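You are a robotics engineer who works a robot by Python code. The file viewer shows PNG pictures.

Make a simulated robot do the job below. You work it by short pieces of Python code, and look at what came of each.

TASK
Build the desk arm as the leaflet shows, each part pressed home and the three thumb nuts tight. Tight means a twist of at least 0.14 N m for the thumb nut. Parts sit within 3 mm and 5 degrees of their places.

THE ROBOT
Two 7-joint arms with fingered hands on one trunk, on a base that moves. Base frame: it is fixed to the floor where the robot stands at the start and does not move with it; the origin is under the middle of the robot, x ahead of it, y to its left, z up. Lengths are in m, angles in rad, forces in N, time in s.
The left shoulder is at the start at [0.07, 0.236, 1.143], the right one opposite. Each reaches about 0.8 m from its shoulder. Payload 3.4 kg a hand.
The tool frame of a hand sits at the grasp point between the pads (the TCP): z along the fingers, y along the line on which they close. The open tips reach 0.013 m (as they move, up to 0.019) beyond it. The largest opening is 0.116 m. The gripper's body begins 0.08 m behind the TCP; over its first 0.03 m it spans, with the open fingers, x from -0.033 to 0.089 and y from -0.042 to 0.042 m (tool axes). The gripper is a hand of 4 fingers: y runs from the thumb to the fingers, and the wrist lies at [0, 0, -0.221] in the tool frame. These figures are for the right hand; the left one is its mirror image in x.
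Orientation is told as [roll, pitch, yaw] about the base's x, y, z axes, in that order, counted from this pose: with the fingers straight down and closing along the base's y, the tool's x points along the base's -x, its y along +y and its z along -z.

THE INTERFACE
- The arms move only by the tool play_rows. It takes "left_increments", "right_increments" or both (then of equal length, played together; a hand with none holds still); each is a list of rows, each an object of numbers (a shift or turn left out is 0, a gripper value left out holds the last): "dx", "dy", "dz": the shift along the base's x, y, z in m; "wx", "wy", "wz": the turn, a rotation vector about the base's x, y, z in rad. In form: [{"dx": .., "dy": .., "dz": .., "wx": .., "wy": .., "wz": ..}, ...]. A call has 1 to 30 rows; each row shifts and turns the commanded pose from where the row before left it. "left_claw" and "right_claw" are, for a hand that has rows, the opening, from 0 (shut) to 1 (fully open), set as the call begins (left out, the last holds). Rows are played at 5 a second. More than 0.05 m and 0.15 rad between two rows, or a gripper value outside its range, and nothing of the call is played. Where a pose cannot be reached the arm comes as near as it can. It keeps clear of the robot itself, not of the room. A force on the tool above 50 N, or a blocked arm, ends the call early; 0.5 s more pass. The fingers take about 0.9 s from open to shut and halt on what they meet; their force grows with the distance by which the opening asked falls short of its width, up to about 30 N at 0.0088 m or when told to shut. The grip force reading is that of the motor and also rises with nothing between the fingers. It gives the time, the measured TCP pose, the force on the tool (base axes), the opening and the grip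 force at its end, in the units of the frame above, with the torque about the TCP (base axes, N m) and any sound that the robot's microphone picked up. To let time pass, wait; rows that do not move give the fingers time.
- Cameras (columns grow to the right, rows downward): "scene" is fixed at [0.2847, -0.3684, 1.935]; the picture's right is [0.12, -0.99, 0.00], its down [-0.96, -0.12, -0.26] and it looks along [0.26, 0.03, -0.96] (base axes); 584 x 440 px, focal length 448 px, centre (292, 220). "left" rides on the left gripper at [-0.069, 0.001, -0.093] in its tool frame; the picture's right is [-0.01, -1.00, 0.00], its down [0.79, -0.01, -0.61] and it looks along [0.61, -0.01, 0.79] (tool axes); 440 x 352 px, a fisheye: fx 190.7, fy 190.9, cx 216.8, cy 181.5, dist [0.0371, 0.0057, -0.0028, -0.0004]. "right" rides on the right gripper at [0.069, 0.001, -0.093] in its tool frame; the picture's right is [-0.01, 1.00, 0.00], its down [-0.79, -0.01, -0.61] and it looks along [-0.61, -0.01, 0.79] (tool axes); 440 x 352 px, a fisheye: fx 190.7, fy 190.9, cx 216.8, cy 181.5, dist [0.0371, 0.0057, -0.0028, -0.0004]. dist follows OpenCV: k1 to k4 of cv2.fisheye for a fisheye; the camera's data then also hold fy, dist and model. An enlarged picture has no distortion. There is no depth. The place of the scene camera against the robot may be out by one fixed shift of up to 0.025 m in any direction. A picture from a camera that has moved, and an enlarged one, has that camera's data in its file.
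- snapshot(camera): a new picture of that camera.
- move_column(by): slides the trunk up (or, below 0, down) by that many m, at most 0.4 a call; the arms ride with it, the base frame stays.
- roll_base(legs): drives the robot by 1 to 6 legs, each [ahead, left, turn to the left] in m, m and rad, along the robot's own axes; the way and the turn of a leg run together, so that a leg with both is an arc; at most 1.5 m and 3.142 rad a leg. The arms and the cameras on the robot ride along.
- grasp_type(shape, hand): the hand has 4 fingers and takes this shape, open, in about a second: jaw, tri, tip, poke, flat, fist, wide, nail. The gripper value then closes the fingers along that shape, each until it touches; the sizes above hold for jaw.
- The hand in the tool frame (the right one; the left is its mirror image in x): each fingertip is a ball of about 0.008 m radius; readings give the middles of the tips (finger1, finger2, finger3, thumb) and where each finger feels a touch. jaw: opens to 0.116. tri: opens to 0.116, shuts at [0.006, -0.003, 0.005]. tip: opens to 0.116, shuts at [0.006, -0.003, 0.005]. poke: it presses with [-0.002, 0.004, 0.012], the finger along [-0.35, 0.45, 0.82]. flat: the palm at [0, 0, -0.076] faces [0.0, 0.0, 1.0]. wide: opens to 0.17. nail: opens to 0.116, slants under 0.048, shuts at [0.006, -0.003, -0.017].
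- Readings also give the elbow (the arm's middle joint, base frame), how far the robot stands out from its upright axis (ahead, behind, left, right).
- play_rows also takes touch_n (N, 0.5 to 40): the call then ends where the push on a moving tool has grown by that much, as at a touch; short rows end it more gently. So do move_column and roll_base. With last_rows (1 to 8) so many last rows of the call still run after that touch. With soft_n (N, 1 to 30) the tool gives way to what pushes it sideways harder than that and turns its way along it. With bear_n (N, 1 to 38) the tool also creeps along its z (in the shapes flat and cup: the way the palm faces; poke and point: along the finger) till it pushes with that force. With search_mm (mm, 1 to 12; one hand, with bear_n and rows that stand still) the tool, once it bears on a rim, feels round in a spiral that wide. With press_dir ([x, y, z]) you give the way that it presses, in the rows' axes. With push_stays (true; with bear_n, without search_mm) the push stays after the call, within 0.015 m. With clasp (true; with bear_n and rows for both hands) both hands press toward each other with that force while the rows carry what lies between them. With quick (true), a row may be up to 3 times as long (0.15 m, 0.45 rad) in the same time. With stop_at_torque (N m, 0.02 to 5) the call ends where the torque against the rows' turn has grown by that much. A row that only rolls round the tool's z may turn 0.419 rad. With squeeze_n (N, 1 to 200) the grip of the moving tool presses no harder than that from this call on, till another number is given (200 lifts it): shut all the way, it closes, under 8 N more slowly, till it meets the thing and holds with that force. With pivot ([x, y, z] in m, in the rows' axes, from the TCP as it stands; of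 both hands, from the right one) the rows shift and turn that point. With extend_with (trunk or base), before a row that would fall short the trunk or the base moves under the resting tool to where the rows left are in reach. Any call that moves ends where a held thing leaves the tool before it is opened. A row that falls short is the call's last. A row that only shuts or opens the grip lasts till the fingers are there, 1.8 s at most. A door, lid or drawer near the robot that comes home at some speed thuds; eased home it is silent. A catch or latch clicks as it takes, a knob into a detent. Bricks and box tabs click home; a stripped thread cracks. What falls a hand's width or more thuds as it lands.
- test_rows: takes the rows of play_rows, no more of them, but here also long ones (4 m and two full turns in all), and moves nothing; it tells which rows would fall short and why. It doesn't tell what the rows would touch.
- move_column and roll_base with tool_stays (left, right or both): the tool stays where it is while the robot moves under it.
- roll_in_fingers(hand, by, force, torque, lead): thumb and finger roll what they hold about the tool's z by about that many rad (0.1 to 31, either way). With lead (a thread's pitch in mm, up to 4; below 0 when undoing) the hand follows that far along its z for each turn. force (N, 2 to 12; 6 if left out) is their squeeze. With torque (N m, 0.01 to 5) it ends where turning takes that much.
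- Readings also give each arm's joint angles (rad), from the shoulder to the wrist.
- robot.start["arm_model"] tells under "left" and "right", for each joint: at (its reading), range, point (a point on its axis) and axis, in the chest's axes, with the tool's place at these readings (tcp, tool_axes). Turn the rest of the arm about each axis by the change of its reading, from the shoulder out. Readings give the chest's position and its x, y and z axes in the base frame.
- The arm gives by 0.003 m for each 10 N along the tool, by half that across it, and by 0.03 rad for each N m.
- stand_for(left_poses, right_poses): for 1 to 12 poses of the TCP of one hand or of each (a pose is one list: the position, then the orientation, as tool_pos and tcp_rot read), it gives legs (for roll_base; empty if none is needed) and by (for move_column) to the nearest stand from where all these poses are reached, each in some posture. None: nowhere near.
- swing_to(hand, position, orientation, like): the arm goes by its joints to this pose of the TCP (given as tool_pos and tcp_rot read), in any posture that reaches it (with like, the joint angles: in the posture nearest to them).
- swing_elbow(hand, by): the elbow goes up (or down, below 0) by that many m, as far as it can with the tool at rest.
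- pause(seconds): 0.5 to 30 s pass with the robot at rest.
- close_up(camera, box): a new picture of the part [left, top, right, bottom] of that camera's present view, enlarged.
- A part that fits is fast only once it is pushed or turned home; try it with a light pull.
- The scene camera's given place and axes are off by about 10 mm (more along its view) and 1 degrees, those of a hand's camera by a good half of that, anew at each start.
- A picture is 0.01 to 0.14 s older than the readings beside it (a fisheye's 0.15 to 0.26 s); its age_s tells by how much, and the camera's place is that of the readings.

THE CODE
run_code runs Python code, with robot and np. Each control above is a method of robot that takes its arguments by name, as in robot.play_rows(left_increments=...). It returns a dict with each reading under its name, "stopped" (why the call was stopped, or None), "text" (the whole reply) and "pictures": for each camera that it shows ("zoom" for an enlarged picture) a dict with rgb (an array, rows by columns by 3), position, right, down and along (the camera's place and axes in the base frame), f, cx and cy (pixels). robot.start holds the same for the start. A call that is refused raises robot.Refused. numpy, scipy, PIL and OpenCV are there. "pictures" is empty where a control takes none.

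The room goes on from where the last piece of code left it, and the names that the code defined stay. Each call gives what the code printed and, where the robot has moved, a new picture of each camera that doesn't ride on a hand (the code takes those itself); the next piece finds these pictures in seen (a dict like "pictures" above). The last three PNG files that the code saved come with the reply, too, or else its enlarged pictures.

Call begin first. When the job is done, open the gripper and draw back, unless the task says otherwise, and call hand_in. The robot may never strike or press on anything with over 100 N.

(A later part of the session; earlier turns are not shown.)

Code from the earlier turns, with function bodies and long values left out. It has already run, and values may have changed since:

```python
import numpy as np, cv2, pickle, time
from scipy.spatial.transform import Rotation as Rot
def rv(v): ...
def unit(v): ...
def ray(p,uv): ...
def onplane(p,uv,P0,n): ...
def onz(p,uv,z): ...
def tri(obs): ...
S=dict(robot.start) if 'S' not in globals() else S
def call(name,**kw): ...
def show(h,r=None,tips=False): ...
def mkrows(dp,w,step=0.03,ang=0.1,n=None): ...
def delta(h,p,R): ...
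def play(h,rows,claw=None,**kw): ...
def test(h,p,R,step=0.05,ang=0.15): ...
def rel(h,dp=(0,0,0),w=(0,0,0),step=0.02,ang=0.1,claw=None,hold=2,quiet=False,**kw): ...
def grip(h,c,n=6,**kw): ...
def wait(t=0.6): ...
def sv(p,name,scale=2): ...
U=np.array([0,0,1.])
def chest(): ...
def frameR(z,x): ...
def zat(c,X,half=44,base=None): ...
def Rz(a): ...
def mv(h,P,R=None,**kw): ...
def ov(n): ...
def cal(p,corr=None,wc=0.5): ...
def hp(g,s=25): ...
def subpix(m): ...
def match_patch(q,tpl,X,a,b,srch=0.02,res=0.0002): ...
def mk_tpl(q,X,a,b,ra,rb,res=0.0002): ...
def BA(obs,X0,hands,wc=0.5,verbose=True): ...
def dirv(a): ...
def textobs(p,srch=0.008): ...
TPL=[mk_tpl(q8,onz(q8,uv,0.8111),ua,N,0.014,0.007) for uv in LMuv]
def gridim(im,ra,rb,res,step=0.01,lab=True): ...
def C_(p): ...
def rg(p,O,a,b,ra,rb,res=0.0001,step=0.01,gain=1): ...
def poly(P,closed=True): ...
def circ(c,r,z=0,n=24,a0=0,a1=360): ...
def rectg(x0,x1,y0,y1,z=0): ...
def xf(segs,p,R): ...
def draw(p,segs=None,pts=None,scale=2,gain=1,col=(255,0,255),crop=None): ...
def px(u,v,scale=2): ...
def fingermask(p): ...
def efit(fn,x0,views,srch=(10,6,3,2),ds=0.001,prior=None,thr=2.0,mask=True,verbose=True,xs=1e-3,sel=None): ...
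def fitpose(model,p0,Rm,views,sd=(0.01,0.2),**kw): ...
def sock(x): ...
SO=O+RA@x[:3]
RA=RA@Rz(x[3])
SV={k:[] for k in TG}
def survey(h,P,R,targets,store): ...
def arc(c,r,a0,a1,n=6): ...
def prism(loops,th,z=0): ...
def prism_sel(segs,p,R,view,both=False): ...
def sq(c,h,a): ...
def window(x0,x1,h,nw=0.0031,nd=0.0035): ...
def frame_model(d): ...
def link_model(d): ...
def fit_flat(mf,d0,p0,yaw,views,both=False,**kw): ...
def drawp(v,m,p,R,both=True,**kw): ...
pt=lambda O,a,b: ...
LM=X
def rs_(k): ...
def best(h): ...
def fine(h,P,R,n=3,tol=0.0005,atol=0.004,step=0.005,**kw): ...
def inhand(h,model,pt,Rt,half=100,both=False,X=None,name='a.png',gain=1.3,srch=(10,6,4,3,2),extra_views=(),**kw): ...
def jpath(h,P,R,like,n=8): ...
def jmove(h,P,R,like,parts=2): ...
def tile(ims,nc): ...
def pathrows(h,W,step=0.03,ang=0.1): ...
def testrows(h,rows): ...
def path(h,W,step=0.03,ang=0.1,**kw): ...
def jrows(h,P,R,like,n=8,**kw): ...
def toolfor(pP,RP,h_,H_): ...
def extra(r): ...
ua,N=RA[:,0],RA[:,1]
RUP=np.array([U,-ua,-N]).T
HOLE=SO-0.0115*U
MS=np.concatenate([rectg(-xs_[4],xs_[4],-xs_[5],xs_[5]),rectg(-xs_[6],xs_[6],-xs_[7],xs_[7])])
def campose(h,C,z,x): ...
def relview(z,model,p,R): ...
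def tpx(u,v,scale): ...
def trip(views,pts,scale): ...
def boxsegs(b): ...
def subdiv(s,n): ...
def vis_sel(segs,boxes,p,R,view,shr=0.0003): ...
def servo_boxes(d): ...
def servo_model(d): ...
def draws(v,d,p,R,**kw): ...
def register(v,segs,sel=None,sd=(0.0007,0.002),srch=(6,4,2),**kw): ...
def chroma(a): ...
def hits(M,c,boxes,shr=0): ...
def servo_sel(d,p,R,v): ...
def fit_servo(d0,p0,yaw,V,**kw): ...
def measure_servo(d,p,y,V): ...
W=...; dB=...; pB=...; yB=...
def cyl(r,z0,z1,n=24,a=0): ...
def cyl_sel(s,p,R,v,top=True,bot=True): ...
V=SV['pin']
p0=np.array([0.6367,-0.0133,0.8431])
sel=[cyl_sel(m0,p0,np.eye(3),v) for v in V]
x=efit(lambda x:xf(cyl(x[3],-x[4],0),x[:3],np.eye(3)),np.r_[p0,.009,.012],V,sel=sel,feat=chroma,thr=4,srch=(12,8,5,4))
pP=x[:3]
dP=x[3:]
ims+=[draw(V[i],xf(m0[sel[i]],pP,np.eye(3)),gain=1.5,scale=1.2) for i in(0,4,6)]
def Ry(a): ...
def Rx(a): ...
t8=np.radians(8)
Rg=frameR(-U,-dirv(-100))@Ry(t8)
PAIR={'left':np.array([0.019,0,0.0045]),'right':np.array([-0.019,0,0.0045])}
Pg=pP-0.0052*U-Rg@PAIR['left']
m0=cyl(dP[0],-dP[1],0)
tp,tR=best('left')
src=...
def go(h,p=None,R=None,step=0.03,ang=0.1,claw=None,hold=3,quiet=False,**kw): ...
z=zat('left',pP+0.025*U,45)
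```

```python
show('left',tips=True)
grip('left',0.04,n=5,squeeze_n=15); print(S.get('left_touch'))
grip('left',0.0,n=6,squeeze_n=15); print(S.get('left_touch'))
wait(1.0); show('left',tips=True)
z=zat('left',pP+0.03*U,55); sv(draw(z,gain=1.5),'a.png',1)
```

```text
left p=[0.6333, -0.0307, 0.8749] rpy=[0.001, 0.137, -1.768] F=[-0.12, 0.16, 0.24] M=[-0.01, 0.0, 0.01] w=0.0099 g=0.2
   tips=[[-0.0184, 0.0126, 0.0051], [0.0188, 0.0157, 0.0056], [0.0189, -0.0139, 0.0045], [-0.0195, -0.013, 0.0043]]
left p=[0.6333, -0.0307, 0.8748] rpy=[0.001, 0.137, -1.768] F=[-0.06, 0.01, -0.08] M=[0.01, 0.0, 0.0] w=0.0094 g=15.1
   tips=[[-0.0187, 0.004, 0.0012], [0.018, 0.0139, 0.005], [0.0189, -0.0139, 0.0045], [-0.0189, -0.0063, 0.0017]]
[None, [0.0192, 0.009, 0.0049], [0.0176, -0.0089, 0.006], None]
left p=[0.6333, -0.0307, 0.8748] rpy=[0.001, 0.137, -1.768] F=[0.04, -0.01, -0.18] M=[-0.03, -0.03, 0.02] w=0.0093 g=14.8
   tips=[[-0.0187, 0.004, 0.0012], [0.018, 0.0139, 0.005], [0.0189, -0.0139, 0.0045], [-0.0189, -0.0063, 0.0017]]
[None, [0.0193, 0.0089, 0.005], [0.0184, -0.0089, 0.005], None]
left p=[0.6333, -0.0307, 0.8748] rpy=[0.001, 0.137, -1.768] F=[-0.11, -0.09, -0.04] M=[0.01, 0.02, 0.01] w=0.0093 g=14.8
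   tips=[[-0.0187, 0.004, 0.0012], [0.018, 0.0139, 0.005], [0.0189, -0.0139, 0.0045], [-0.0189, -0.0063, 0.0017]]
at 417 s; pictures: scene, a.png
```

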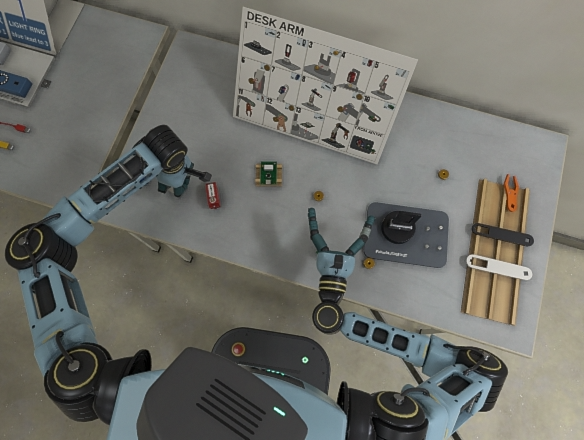

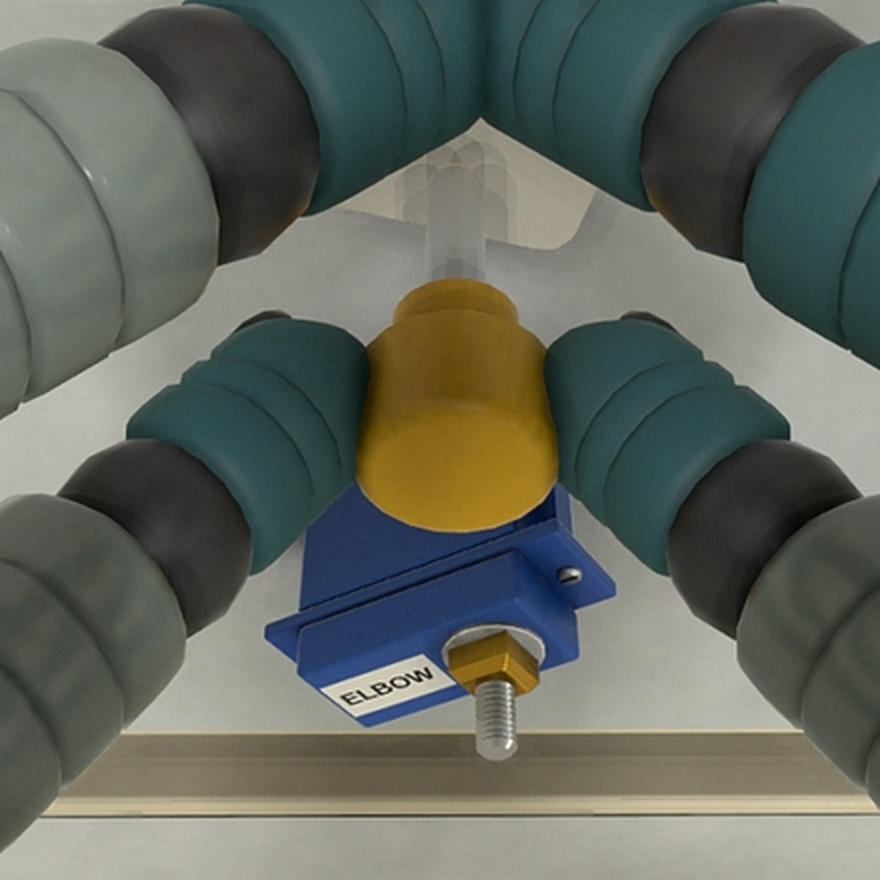

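```python
mv('left',[0.62,-0.03,0.95]); mv('left',[0.56,0.02,1.0],frameR(-U,-dirv(-100)))
QLEVL=[0.3,1.3,-1.05,2.1,1.8,0.8,0.8]
jpath('left',[0.60,-0.02,1.0],frameR(dirv(-20),-U),QLEVL,4)
jrows('left',[0.60,-0.02,1.0],frameR(dirv(-20),-U),QLEVL)
r=call('roll_base',legs=[[-0.10,0,0],[0.01,-0.29,0]]); print(S['robot x, y, heading'],S['chest position'],extra(r)); show('left'); show('right')
OBS2=campose('right',[0.575,-0.82,0.985],[0.35,0.9,-0.15],U); print(OBS2[0],test('right',*OBS2)['text'])
```

```text
left at [0.6189, -0.0298, 0.9508] err [ 1.1 -0.2 -0.8] [0. 0. 0.] F [-0.62, 0.12, 0.03] w 0.0093
left at [0.5604, 0.0197, 1.0016] err [-0.4  0.3 -1.6] [0.1 0.1 0. ] F [-0.21, 0.05, 0.18] w 0.0093
q1 [ 0.28  1.58 -1.03  2.21  1.79  0.72  0.99] 1.6418731450042633e-06
  0.00 [0.558 0.021 1.002] z [ 0. -0. -1.] wrist [0.56 0.02 1.22] elbow [0.31 0.19 1.16]
  0.25 [ 0.586 -0.049  0.95 ] z [ 0.23 -0.38 -0.9 ] wrist [0.53 0.03 1.15] elbow [0.28 0.2  1.15]
  0.50 [ 0.604 -0.089  0.945] z [ 0.48 -0.61 -0.63] wrist [0.5  0.05 1.08] elbow [0.25 0.21 1.15]
  0.75 [ 0.612 -0.079  0.969] z [ 0.74 -0.6  -0.3 ] wrist [0.45 0.05 1.04] elbow [0.22 0.22 1.16]
  1.00 [ 0.6  -0.02  1.  ] z [ 0.93 -0.36 -0.  ] wrist [0.39 0.06 1.  ] elbow [0.21 0.22 1.18]
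left p=[0.6012, -0.0193, 0.9988] rpy=[0.578, -1.564, -0.951] F=[0.1, -0.9, -0.3] M=[0.05, -0.05, -0.02] w=0.0092 g=15.2
   q [0.237, 1.592, -0.979, 2.218, 1.798, 0.716, 0.988] elbow [0.207, 0.2222, 1.178]
[-0.0022, -0.5638, -0.029] [0.0026, -0.5639, 1.1923] []
left p=[0.501, -0.2969, 0.9979] rpy=[0.322, -1.569, -0.687] F=[0.1, 0.5, -0.8] M=[0.01, -0.02, -0.01] w=0.0092 g=14.8
right p=[0.4622, -0.7129, 0.9507] rpy=[0.113, 1.57, -3.045] F=[-0.2, 1.0, -0.1] M=[-0.02, -0.02, -0.01] w=0.115 g=0.1
[ 0.6035 -0.7439  0.9025] every row is in reach
right fingertips at the last pose, as now bent (base frame): [[0.667, -0.762, 0.92], [0.665, -0.768, 0.882], [0.542, -0.719, 0.883], [0.544, -0.715, 0.92]]
at 431 s; pictures: scene
```

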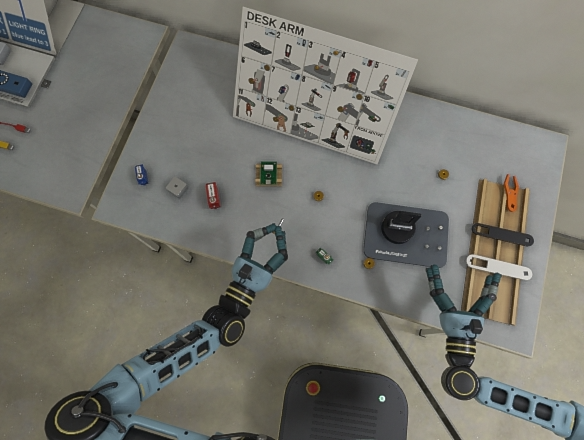

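```python
path('right',[([0.56,-0.76,0.95],frameR(dirv(45),U)),OBS2])
Rp=frameR(N,-U)@Ry(t8); print(Rp@[-np.sin(t8),0,np.cos(t8)])
hP=PAIR['left']-0.0052*np.array([-np.sin(t8),0,np.cos(t8)])
Ptop=HOLE-0.060*N
path('left',[([0.47,-0.50,0.95],frameR(dirv(-10),-U)),(Ptop+0.05*U-Rp@hP,Rp)])
go('left',Ptop+0.012*U-Rp@hP,Rp,step=0.008,touch_n=4)
zl=zat('left',HOLE-0.03*N+0.005*U,50); zr=zat('right',HOLE-0.03*N+0.005*U,37)
MSK=np.concatenate([xf(MS,SO,RA),xf(circ((0,0),0.0035),HOLE-0.0083*N,RUP),xf(rectg(-.0115,.0115,-.0267,.0267),HOLE-0.0083*N,RUP)])
sv(tile([draw(zl,MSK,gain=1.5),draw(zr,MSK,gain=1.5)],2),'a.png',1)
```

```text
right p=[0.6023, -0.7455, 0.9022] rpy=[-0.036, 1.417, -1.977] F=[1.0, -0.3, -0.8] M=[0.0, -0.03, 0.0] w=0.115 g=0.1
   q [1.229, 0.71, -1.918, 0.922, 0.342, 1.031, 2.524] elbow [0.2698, -0.967, 1.1071]
[ 0.9997 -0.0232 -0.    ]
left p=[0.5361, -0.5929, 0.9097] rpy=[0.026, -1.431, -0.051] F=[0.1, -0.8, 0.0] M=[-0.02, 0.01, 0.02] w=0.0092 g=14.8
   q [0.379, 0.195, -1.157, 1.686, 2.18, 1.183, -0.154] elbow [0.1927, -0.3082, 0.9411]
left at [0.5363, -0.5936, 0.8747] err [ 0.3 -0.9 -1. ] [-0.2 -0.1  0.2] F [0.11, 0.0, -0.32] w 0.0092
at 443 s; pictures: scene, a.png
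```

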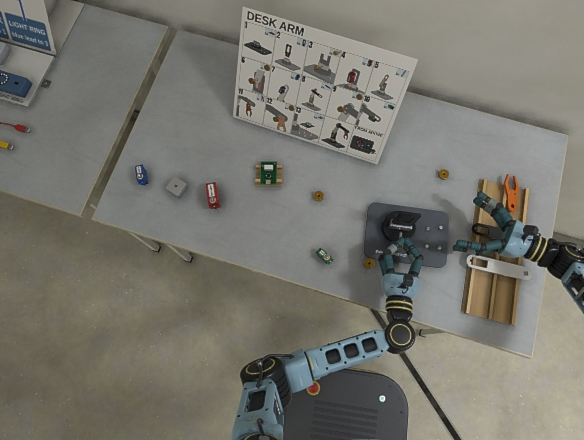

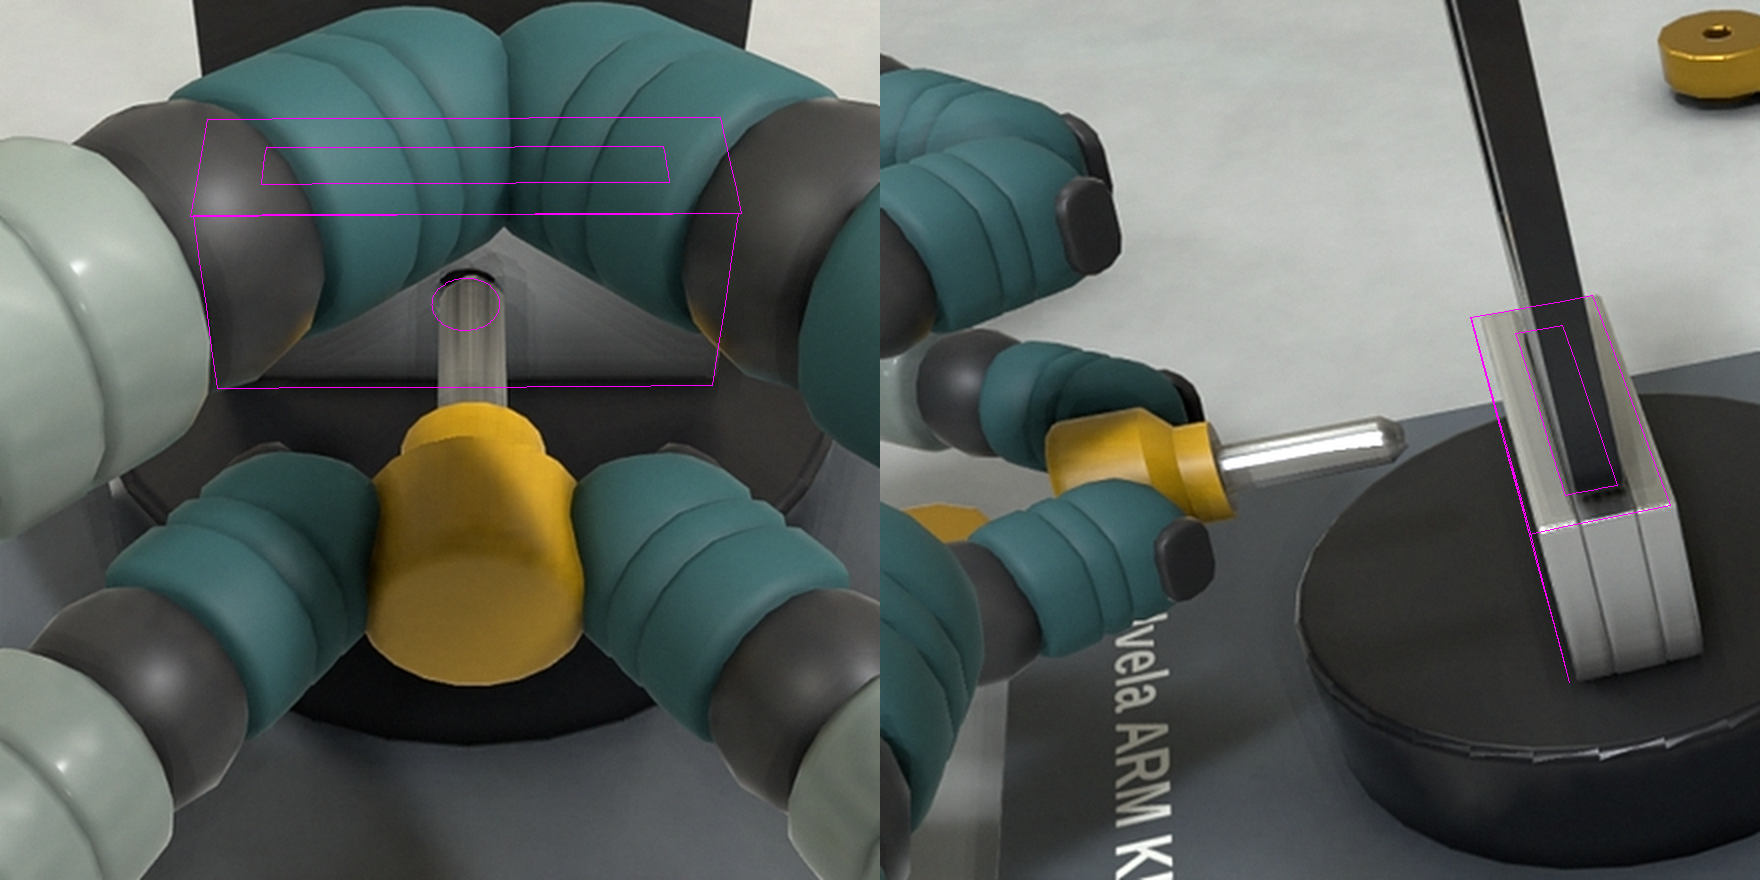

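```python
OBS2=campose('right',[0.515,-0.80,0.965],[0.45,0.88,-0.12],U)
mv('right',*OBS2); wait(0.5)
zl=zat('left',HOLE-0.03*N+0.005*U,50); zr=zat('right',HOLE-0.025*N+0.005*U,37)
def pin_parts(): return [cyl(.0089,-.0105,-.0007),cyl(.0064,-.018,-.0135),cyl(.003,-.037,-.018)]
def pin_fit(p0,R0_,V,srch=(12,8,4,3)):
    PP=pin_parts(); m=np.concatenate(PP); n=len(PP[0])
    sel=[cyl_sel(PP[0],p0,R0_,v,bot=False)+[n+i for i in cyl_sel(PP[1],p0,R0_,v,top=False)]+[2*n+i for i in cyl_sel(PP[2],p0,R0_,v,top=False,bot=False)] for v in V]
    p,R=fitpose(m,p0,R0_,V,sel=sel,srch=srch,sd=(0.005,0.1),mask=True)
    return p,R,[xf(m[s],p,R) for s in sel]
tp,tR=best('left'); p0=tp+tR@hP; R0_=frameR(-tR@[-np.sin(t8),0,np.cos(t8)],U)
p1,R1,sg=pin_fit(p0,R0_,[zl,zr]); print(RA.T@(p1-HOLE)*1000,RA.T@R1[:,2],RA.T@(p0-HOLE)*1000)
sv(tile([draw(zl,np.concatenate([MSK,sg[0]]),gain=1.5),draw(zr,np.concatenate([MSK,sg[1]]),gain=1.5)],2),'a.png',1)
```

```text
right at [0.5528, -0.7229, 0.8847] err [-0.4 -1.9  0.6] [0.3 0.1 0.4] F [-0.12, 0.0, -0.22] w 0.115
efit n=116/1886 med|r|=0.91px inl=0.55
[ -0.604  -59.856   13.0691] [-0.0273 -0.9966  0.0775] [  0.3819 -59.5668  13.0894]
at 448 s; pictures: scene, a.png
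```

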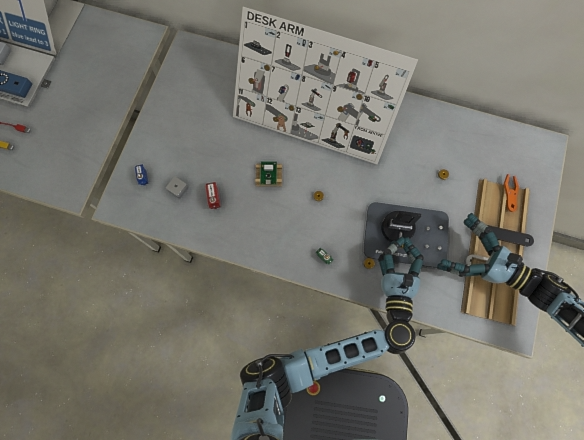

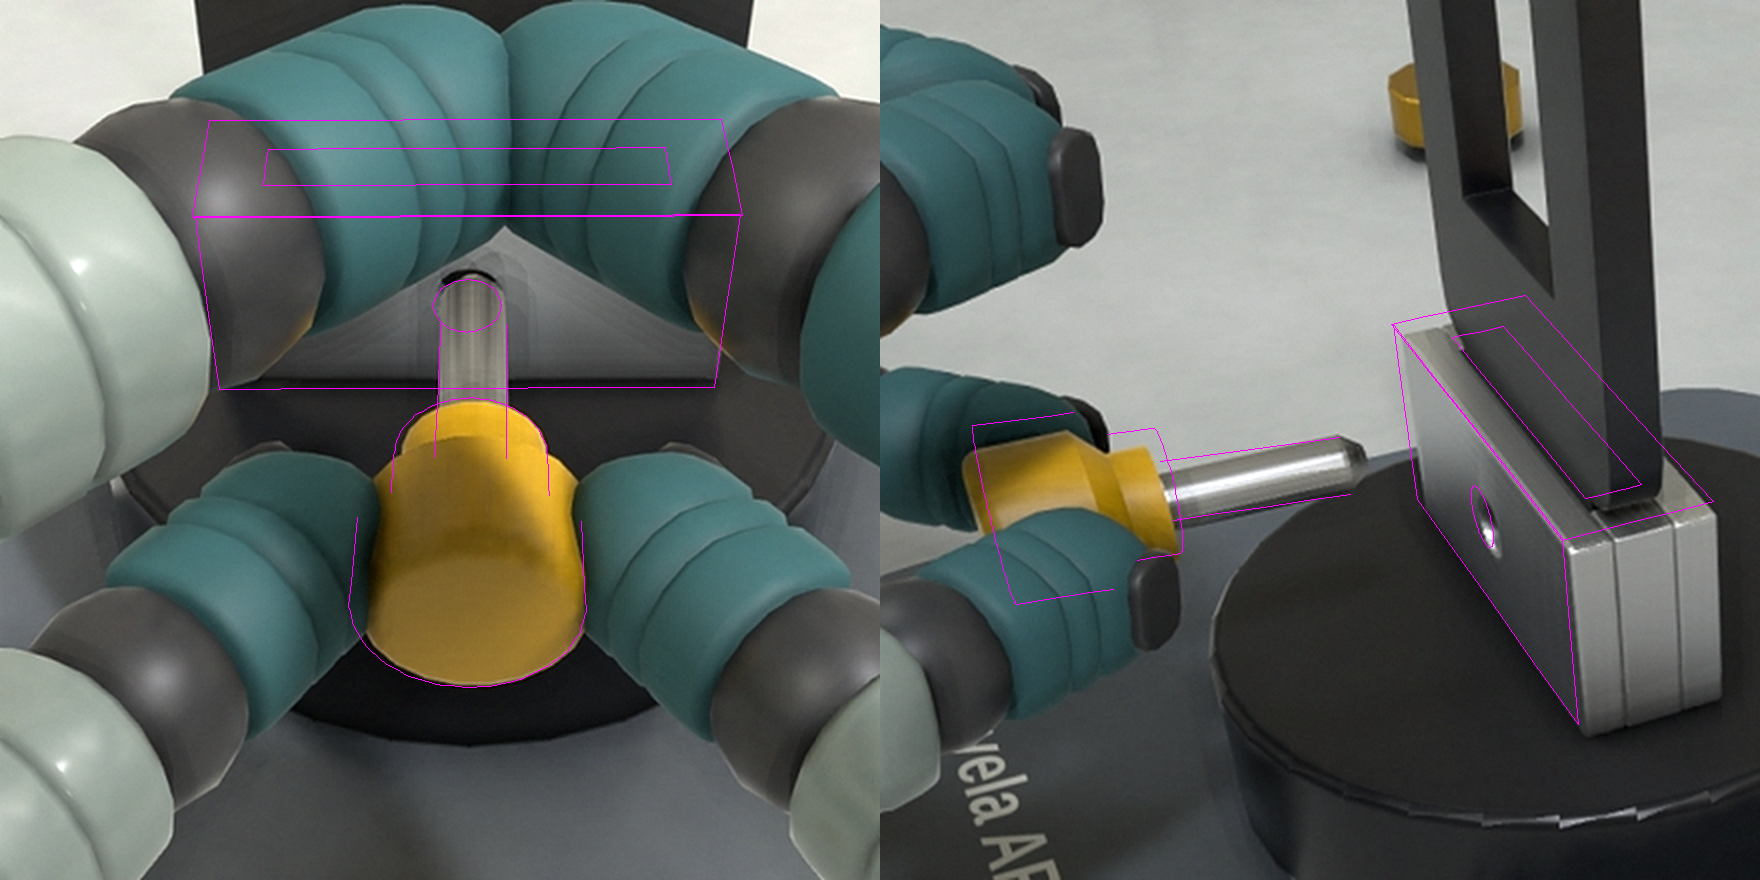

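```python
ql,qr=cal(zl),cal(zr)
o,d1=ray(ql,px(473,400)); _,d2=ray(ql,px(472,290)); npl=unit(np.cross(d1,d2))
A=onplane(qr,px(1175-880,497),o,npl); B=onplane(qr,px(1350-880,462),o,npl); T=onplane(qr,px(1366-880,459),o,npl)
Hh,e=tri([(ql,px(468,296)),(qr,px(1486-880,523))])
for n,X in (('collar',A),('neartip',B),('tip',T),('hole',Hh)): print(n,(RA.T@(X-HOLE)*1000).round(2))
print(e, RA.T@unit(B-A))
```

```text
collar [  0.12 -41.28  10.98]
neartip [  0.26 -22.37  10.44]
tip [  0.27 -20.59  10.36]
hole [ 0.27 -7.64 -0.08]
[0.0007 0.0007] [ 0.0072  0.9996 -0.0288]
at 448 s; pictures: none, as the robot has not moved
```

```python
tp,tR=best('left'); hT=tR.T@(T-tp); hD=tR.T@unit(B-A)
def alignR(R,d_tool,D):
    d=R@d_tool; ax=np.cross(d,D); return rv(unit(ax)*np.arcsin(min(1,np.linalg.norm(ax))))@R if np.linalg.norm(ax)>1e-9 else R
Rp=alignR(tR,hD,N); HF_=HOLE-0.008*N
go('left',HF_-0.008*N-Rp@hT,Rp,step=0.004,touch_n=3)
fine('left',HF_-0.003*N-Rp@hT,Rp,n=2,touch_n=3)
zl=zat('left',HOLE-0.015*N,40); zr=zat('right',HOLE-0.015*N,37)
sv(tile([draw(zl,gain=1.5,pts=[HF_]),draw(zr,gain=1.5,pts=[HF_])],2),'a.png',1)
```

```text
left at [0.54, -0.5949, 0.8629] err [ 1.  -0.1  0.5] [ 0.1 -0.1  0.1] F [0.03, -0.13, -0.46] w 0.0092
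fine err mm [-0.36 -1.15 -0.26] deg [ 0.1  -0.26 -0.07] F [-0.04, -0.04, -0.11]
at 454 s; pictures: scene, a.png
```

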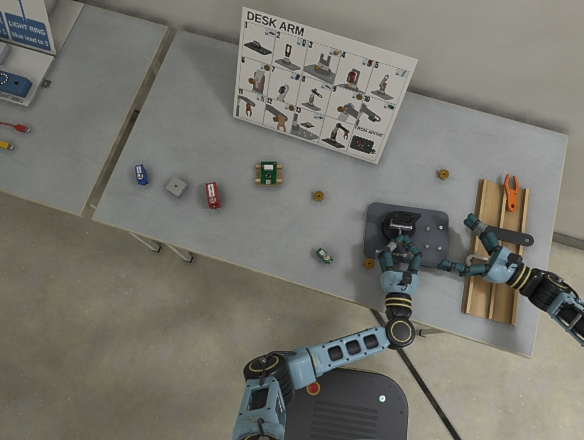

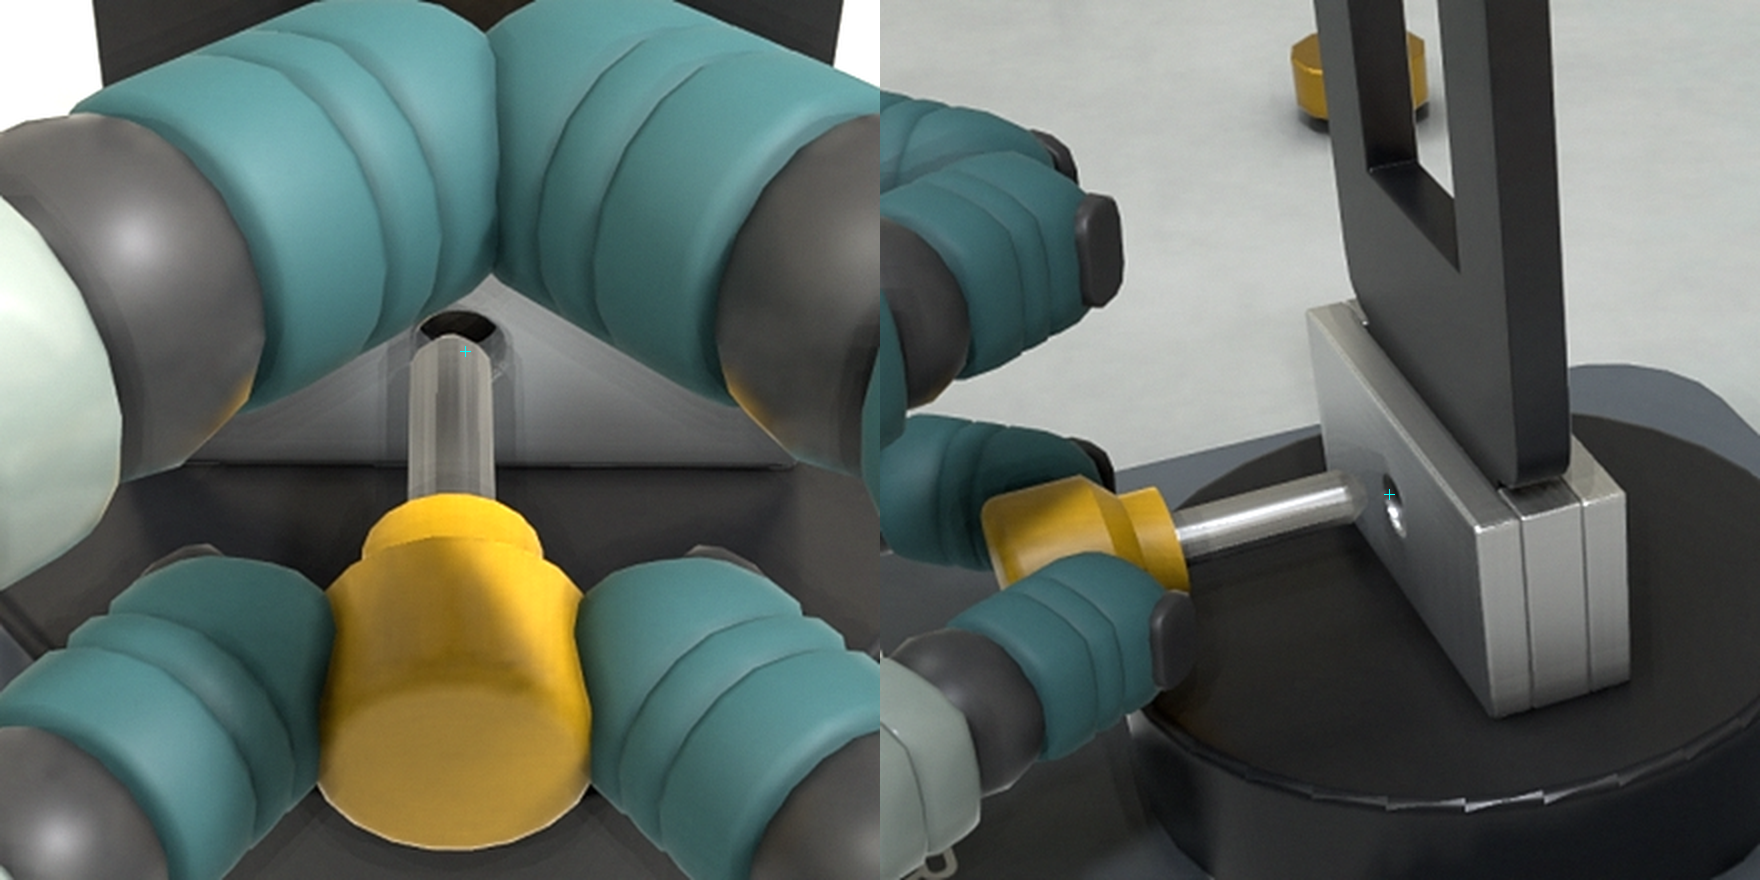

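```python
rel('left',0.0006*ua-0.0014*U,hold=3)
def tipdepth(): 
    tp,tR=best('left'); return (RA.T@(tp+tR@hT-HF_)*1000).round(1)
for i in range(4):
    r=rel('left',0.003*N,step=0.0015,touch_n=3,hold=3); print('   tip',tipdepth())
    if r['stopped'] or np.linalg.norm(S['left_mean force'])>3: break
zl=zat('left',HOLE-0.015*N,40); zr=zat('right',HOLE-0.015*N,37)
sv(tile([draw(zl,gain=1.5,scale=1.5),draw(zr,gain=1.5,scale=1.5)],2),'a.png',1)
```

```text
left p=[0.5456, -0.5948, 0.8615] rpy=[0.025, -1.456, -0.039] F=[-0.05, 0.12, -0.33] M=[0.01, 0.01, 0.04] w=0.0092 g=15.1
left p=[0.549, -0.5947, 0.861] rpy=[0.024, -1.457, -0.043] F=[0.04, 0.04, 0.12] M=[-0.02, -0.01, 0.03] w=0.0092 g=15.1
   tip [ 0.2  0.7 -2.4]
left p=[0.5522, -0.5951, 0.8612] rpy=[0.026, -1.455, -0.043] F=[-0.02, 0.17, -0.36] M=[-0.02, 0.03, 0.02] w=0.0092 g=14.9
   tip [ 0.9  3.1 -2. ]
left p=[0.5543, -0.5947, 0.8625] rpy=[0.026, -1.455, -0.043] F=[0.28, 0.13, -0.09] M=[0.01, 0.0, 0.03] w=0.0092 g=15.0
   tip [ 0.1  5.3 -1.2]
left p=[0.558, -0.5956, 0.8618] rpy=[0.03, -1.456, -0.044] F=[-0.35, 0.45, -0.63] M=[0.01, 0.03, 0.03] w=0.0092 g=15.0
   tip [ 0.7  8.7 -1.7]
at 462 s; pictures: scene, a.png
```

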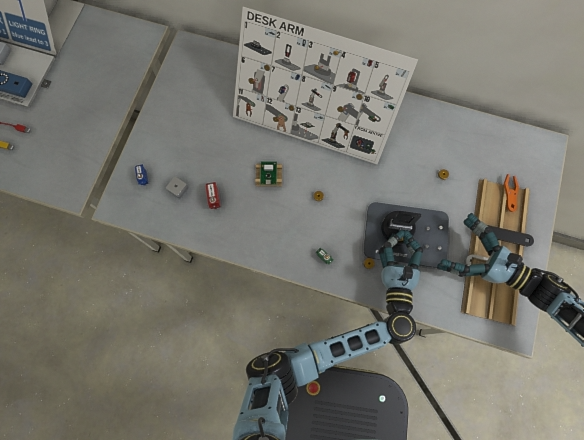

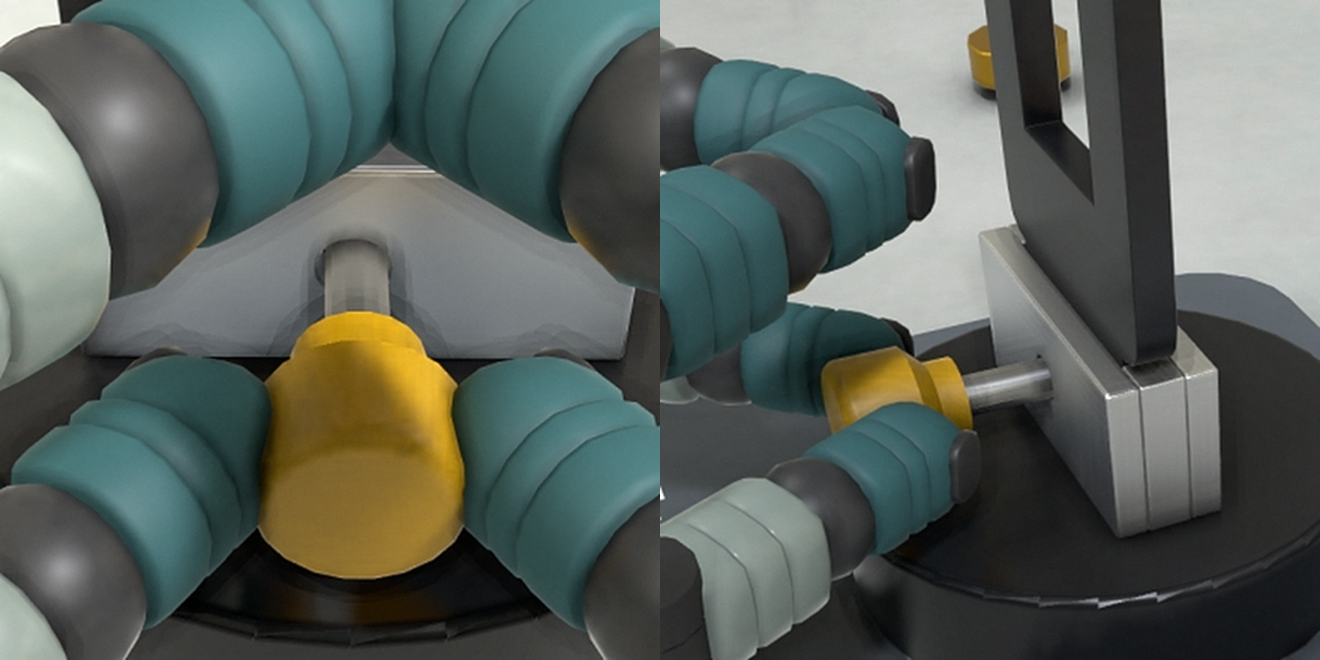

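```python
src=r'''
def basecheck(c='scene'):
    p=zat(c,LM[1],48 if c=='scene' else 56); q=cal(p); o=[]
    for j in range(3):
        uv,s=match_patch(q,TPL[j],LM[j],ua,N,0.012); o.append(((RA.T@(onz(q,uv,LM[j][2])-LM[j]))[:2]*1000).round(1) if s>0.7 else None)
    print('base shift',o); return o
def push(h,d,step,n,fmax,info=None,hold=2,**kw):
    for i in range(n):
        r=play(h,mkrows(np.array(d)*step,[0,0,0],n=1)+[{}]*hold,touch_n=min(40,fmax+3),**kw)
        Fm=np.array(S.get(h+'_mean force',S[h+'_wrist_force']))
        print('  ',i,info() if info else S[h+'_tool_pos'],'F',(RA.T@Fm).round(1),'M',S[h+'_moment'],*extra(r))
        if r['stopped'] or np.linalg.norm(Fm)>fmax: break
    return r
'''
open('/workdir/tools18.py','w').write(src); exec(src)
push('left',N,0.0015,12,6,tipdepth)
zr=zat('right',HOLE-0.015*N,37); sv(draw(zr,MSK,gain=1.5),'a.png',1)
```

```text
0 [ 0.2 10.9 -1.3] F [-0.1 -0.1 -0.6] M [0.01, 0.03, 0.03]
   1 [ 0.9 11.7 -1.6] F [-0.4  0.  -0.3] M [0.01, 0.0, 0.0]
   2 [ 1.2 14.5 -0.8] F [-0.4 -0.6 -0.9] M [0.04, 0.03, 0.0]
   3 [ 1.2 15.2 -1.1] F [-0.7 -0.3 -0.9] M [-0.01, 0.02, 0.02]
   4 [ 0.4 16.1 -2.4] F [-0.   0.3 -0.5] M [0.03, 0.01, -0.02]
   5 [-0.2 17.3 -1.3] F [-0.1 -0.1 -0.1] M [0.02, -0.02, 0.04]
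   6 [ 0.5 20.  -0.9] F [-0.9 -0.5 -1.1] M [0.01, 0.02, 0.01]
   7 [ 0.4 21.4 -1.9] F [-0.6  0.2 -0.2] M [0.01, 0.06, -0.02]
   8 [-0.3 21.5 -1. ] F [-0.5 -1.3 -0.8] M [0.01, 0.05, -0.03]
   9 [-0.2 21.7 -0.9] F [-0.4 -3.7 -1.3] M [0.0, 0.11, -0.01]
   10 [-0.1 22.1 -0.8] F [-1.5 -6.5 -0.9] M [0.01, 0.15, -0.02]
at 474 s; pictures: scene, a.png
```

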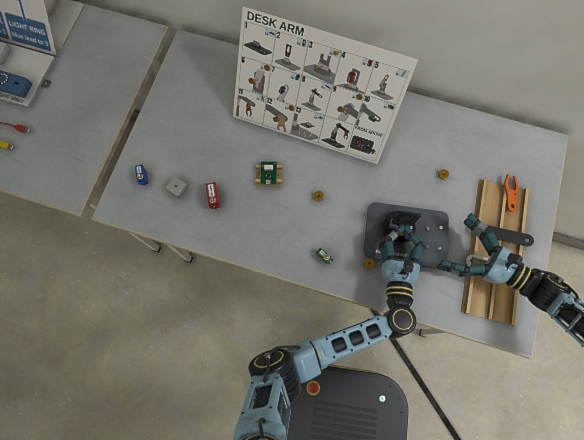

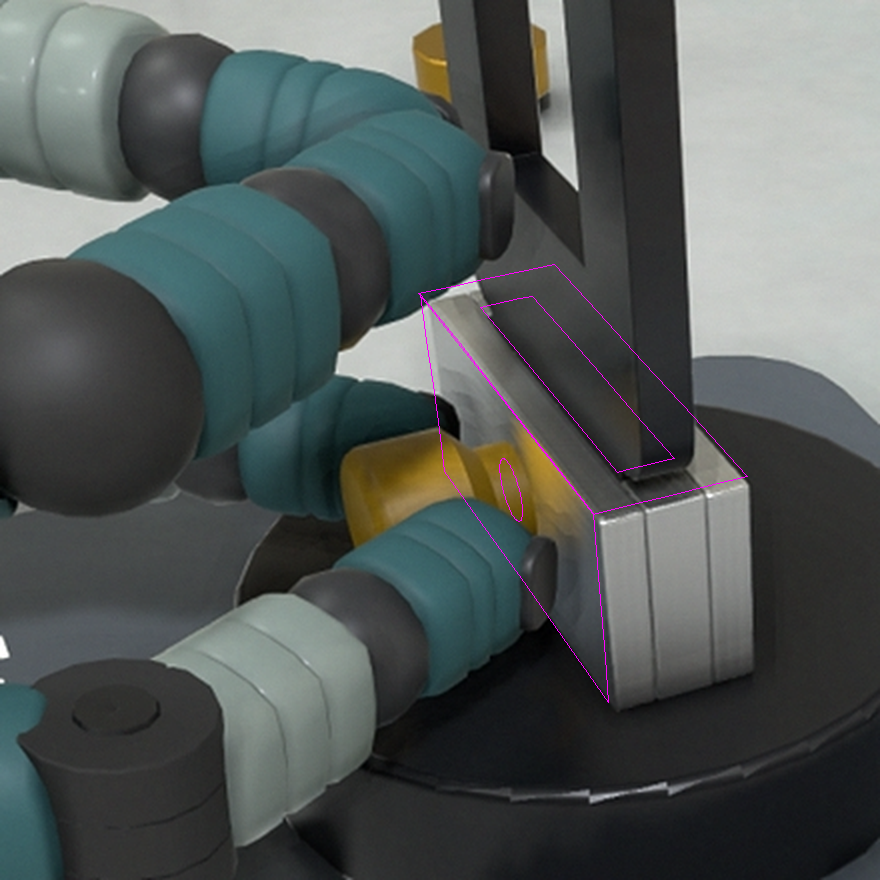

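```python
push('left',N,0.001,5,11.5,tipdepth)
zr1=zat('right',HOLE-0.015*N,37)
print('pull')
for i in range(12):
    r=play('left',mkrows(-N*0.001,[0,0,0],n=1)+[{}]*2); Fm=RA.T@np.array(S['left_mean force']); t=tipdepth(); print('  ',t,Fm.round(1),*extra(r))
    if Fm[1]>2.5 or t[1]<18.5: break
zr=zat('right',HOLE-0.015*N,37); sv(tile([draw(zr1,MSK,gain=1.5,scale=1.5),draw(zr,MSK,gain=1.5,scale=1.5)],2),'a.png',1)
```

```text
0 [ 0.1 22.4 -1.6] F [-1.7 -9.   1.2] M [0.05, 0.16, 0.03]
   1 [ 0.5 22.7 -1.7] F [ -1.2 -10.5  -0.6] M [0.03, 0.22, -0.01]
   2 [ 0.5 22.8 -1.8] F [ -0.9 -11.4  -0.3] M [0.03, 0.25, -0.03]
   3 [ 0.7 22.8 -1.5] F [ -0.1 -13.   -0.2] M [0.0, 0.28, 0.0]
pull
   [ 0.7 22.7 -1.5] [ -2.  -13.1  -0.1]
   [ 0.8 22.5 -1.4] [ -1.2 -10.7  -0.7]
   [ 0.7 22.5 -1.4] [-1.3 -9.6 -0.5]
   [ 0.7 22.4 -1.3] [-1.  -7.9 -1. ]
   [ 0.5 22.9 -1. ] [-1.  -5.9 -1.1]
   [ 0.5 22.8 -0.9] [-0.4 -3.7 -1.6]
   [ 0.9 21.8 -1.3] [ 0.  -1.1  0.1]
   [ 0.9 21.1 -1.3] [-0.3 -0.4 -0.3]
   [ 0.8 20.1 -2.2] [-0.   0.1 -0.2]
   [ 0.5 19.3 -0.1] [-0.7  0.3 -0.6]
   [ 0.3 19.3 -1.5] [-0.8  0.8 -1. ]
   [ 1.2 18.1 -1.1] [-0.6  0.2 -0.8]
at 488 s; pictures: scene, a.png
```

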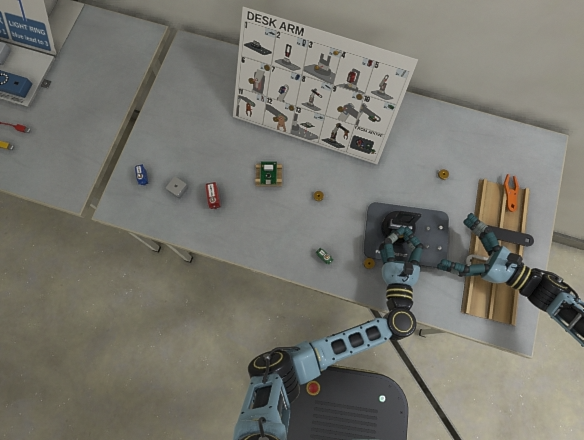

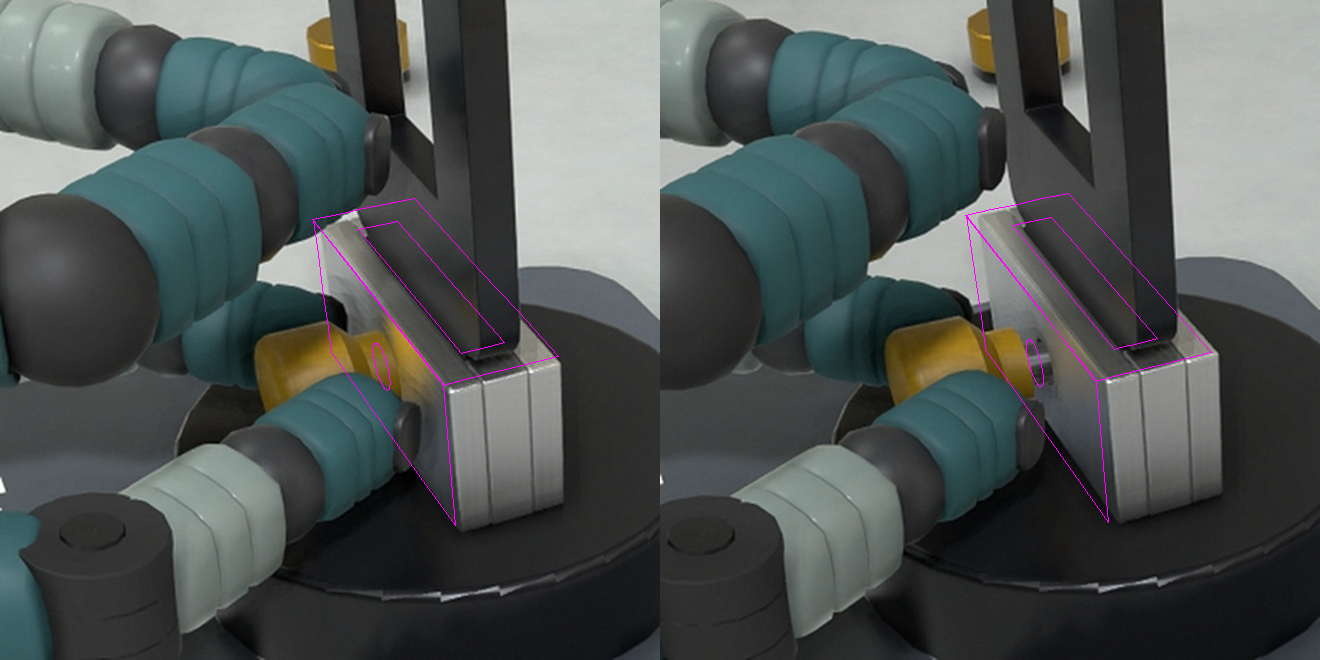

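```python
grip('left',0.0,n=3,squeeze_n=28)
for i in range(14):
    r=play('left',mkrows(N*0.0015,[0,0,0],n=1)+[{}]*2,touch_n=12); Fm=RA.T@np.array(S['left_mean force']); t=tipdepth(); print('  ',t,Fm.round(1),*extra(r))
    if Fm[1]<-23 or t[1]>25 or r['stopped']: break
zr1=zat('right',HOLE-0.015*N,37); sv(draw(zr1,MSK,gain=1.5,scale=1.5),'a.png',1)
```

```text
left p=[0.5667, -0.5968, 0.8622] rpy=[0.055, -1.457, -0.072] F=[0.48, 0.73, -0.85] M=[-0.01, -0.01, 0.01] w=0.0088 g=28.2
   tips=[[-0.0187, 0.004, 0.0012], [0.0187, 0.014, 0.0051], [0.0191, -0.0131, 0.004], [-0.0191, -0.0049, 0.0018]]
   [ 0.5 18.2 -0.5] [ 1.  -0.6 -0.5]
   [-0.2 20.2 -0.4] [ 1.2 -1.  -0.8]
   [ 0.6 22.  -1.4] [ 0.4  0.1 -0.2]
   [ 0.3 21.9 -1.5] [ 0.1 -2.9 -0.6]
   [ 0.3 22.1 -1.6] [-0.1 -5.7 -1. ]
   [ 0.  21.8 -2.1] [-0.2 -8.4 -0.5]
   [-0.4 23.6 -1.3] [ -1.3 -12.    0.3]
   [ 0.5 25.2 -1.3] [ -1.9 -12.9   1. ]
at 498 s; pictures: scene, a.png
```

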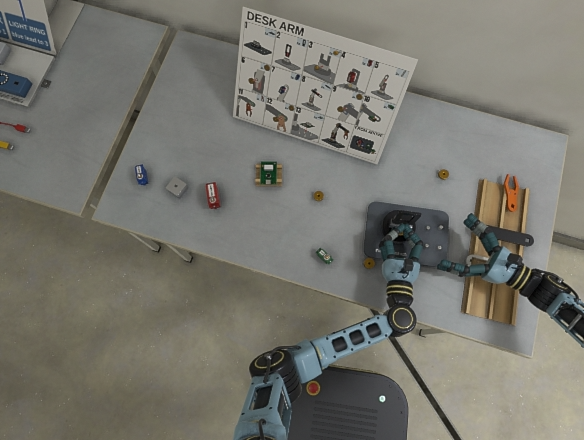

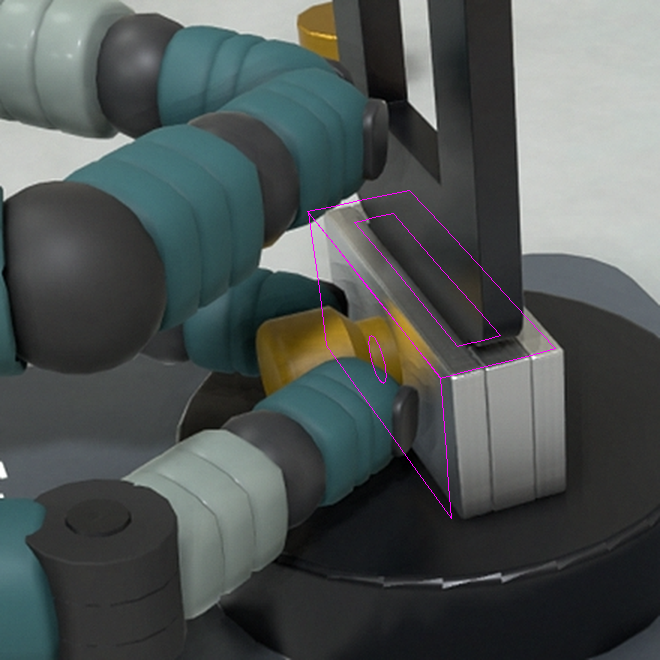

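```python
for i in range(10):
    r=play('left',mkrows(-N*0.0012,[0,0,0],n=1)+[{}]*2); Fm=RA.T@np.array(S['left_mean force'])
    if Fm[1]>-4: break
print(Fm)
grip('left',0.32,n=5)
rel('left',-0.04*N+0.01*U,step=0.008)
mv('right',*campose('right',[0.583,-0.735,0.955],[0.25,0.95,-0.1],U)) if 0 else None
P_,R_=campose('right',[0.580,-0.775,0.955],[0.3,0.95,-0.1],U); print(P_)
mv('right',P_,R_); wait(0.5)
zr=zat('right',HOLE-0.008*N,37); sv(draw(zr,None,gain=1.5,scale=2.5),'a.png',1)
basecheck('scene'); basecheck('left')
```

```text
[ 0.2406 -2.6051 -0.96  ]
left p=[0.5722, -0.5945, 0.8619] rpy=[0.052, -1.459, -0.069] F=[-0.57, -0.4, 0.01] M=[0.0, 0.03, -0.01] w=0.0368 g=0.1
   tips=[[-0.0186, 0.0257, 0.0046], [0.0182, 0.027, 0.0045], [0.0194, -0.0265, 0.0054], [-0.0193, -0.0259, 0.0051]]
left p=[0.5339, -0.5929, 0.8732] rpy=[0.053, -1.457, -0.069] F=[-0.06, 0.41, 0.21] M=[-0.03, 0.0, 0.02] w=0.0368 g=0.2
[ 0.6048 -0.693   0.8771]
right at [0.6042, -0.6937, 0.8763] err [0.6 0.7 0.8] [-0.3 -0.1  0. ] F [0.67, -0.82, 0.09] w 0.115
base shift [None, None, array([-0.4,  1.6])]
base shift [array([0. , 2.5]), array([-0.1,  2.3]), array([-0.2,  2. ])]
at 509 s; pictures: scene, a.png
```

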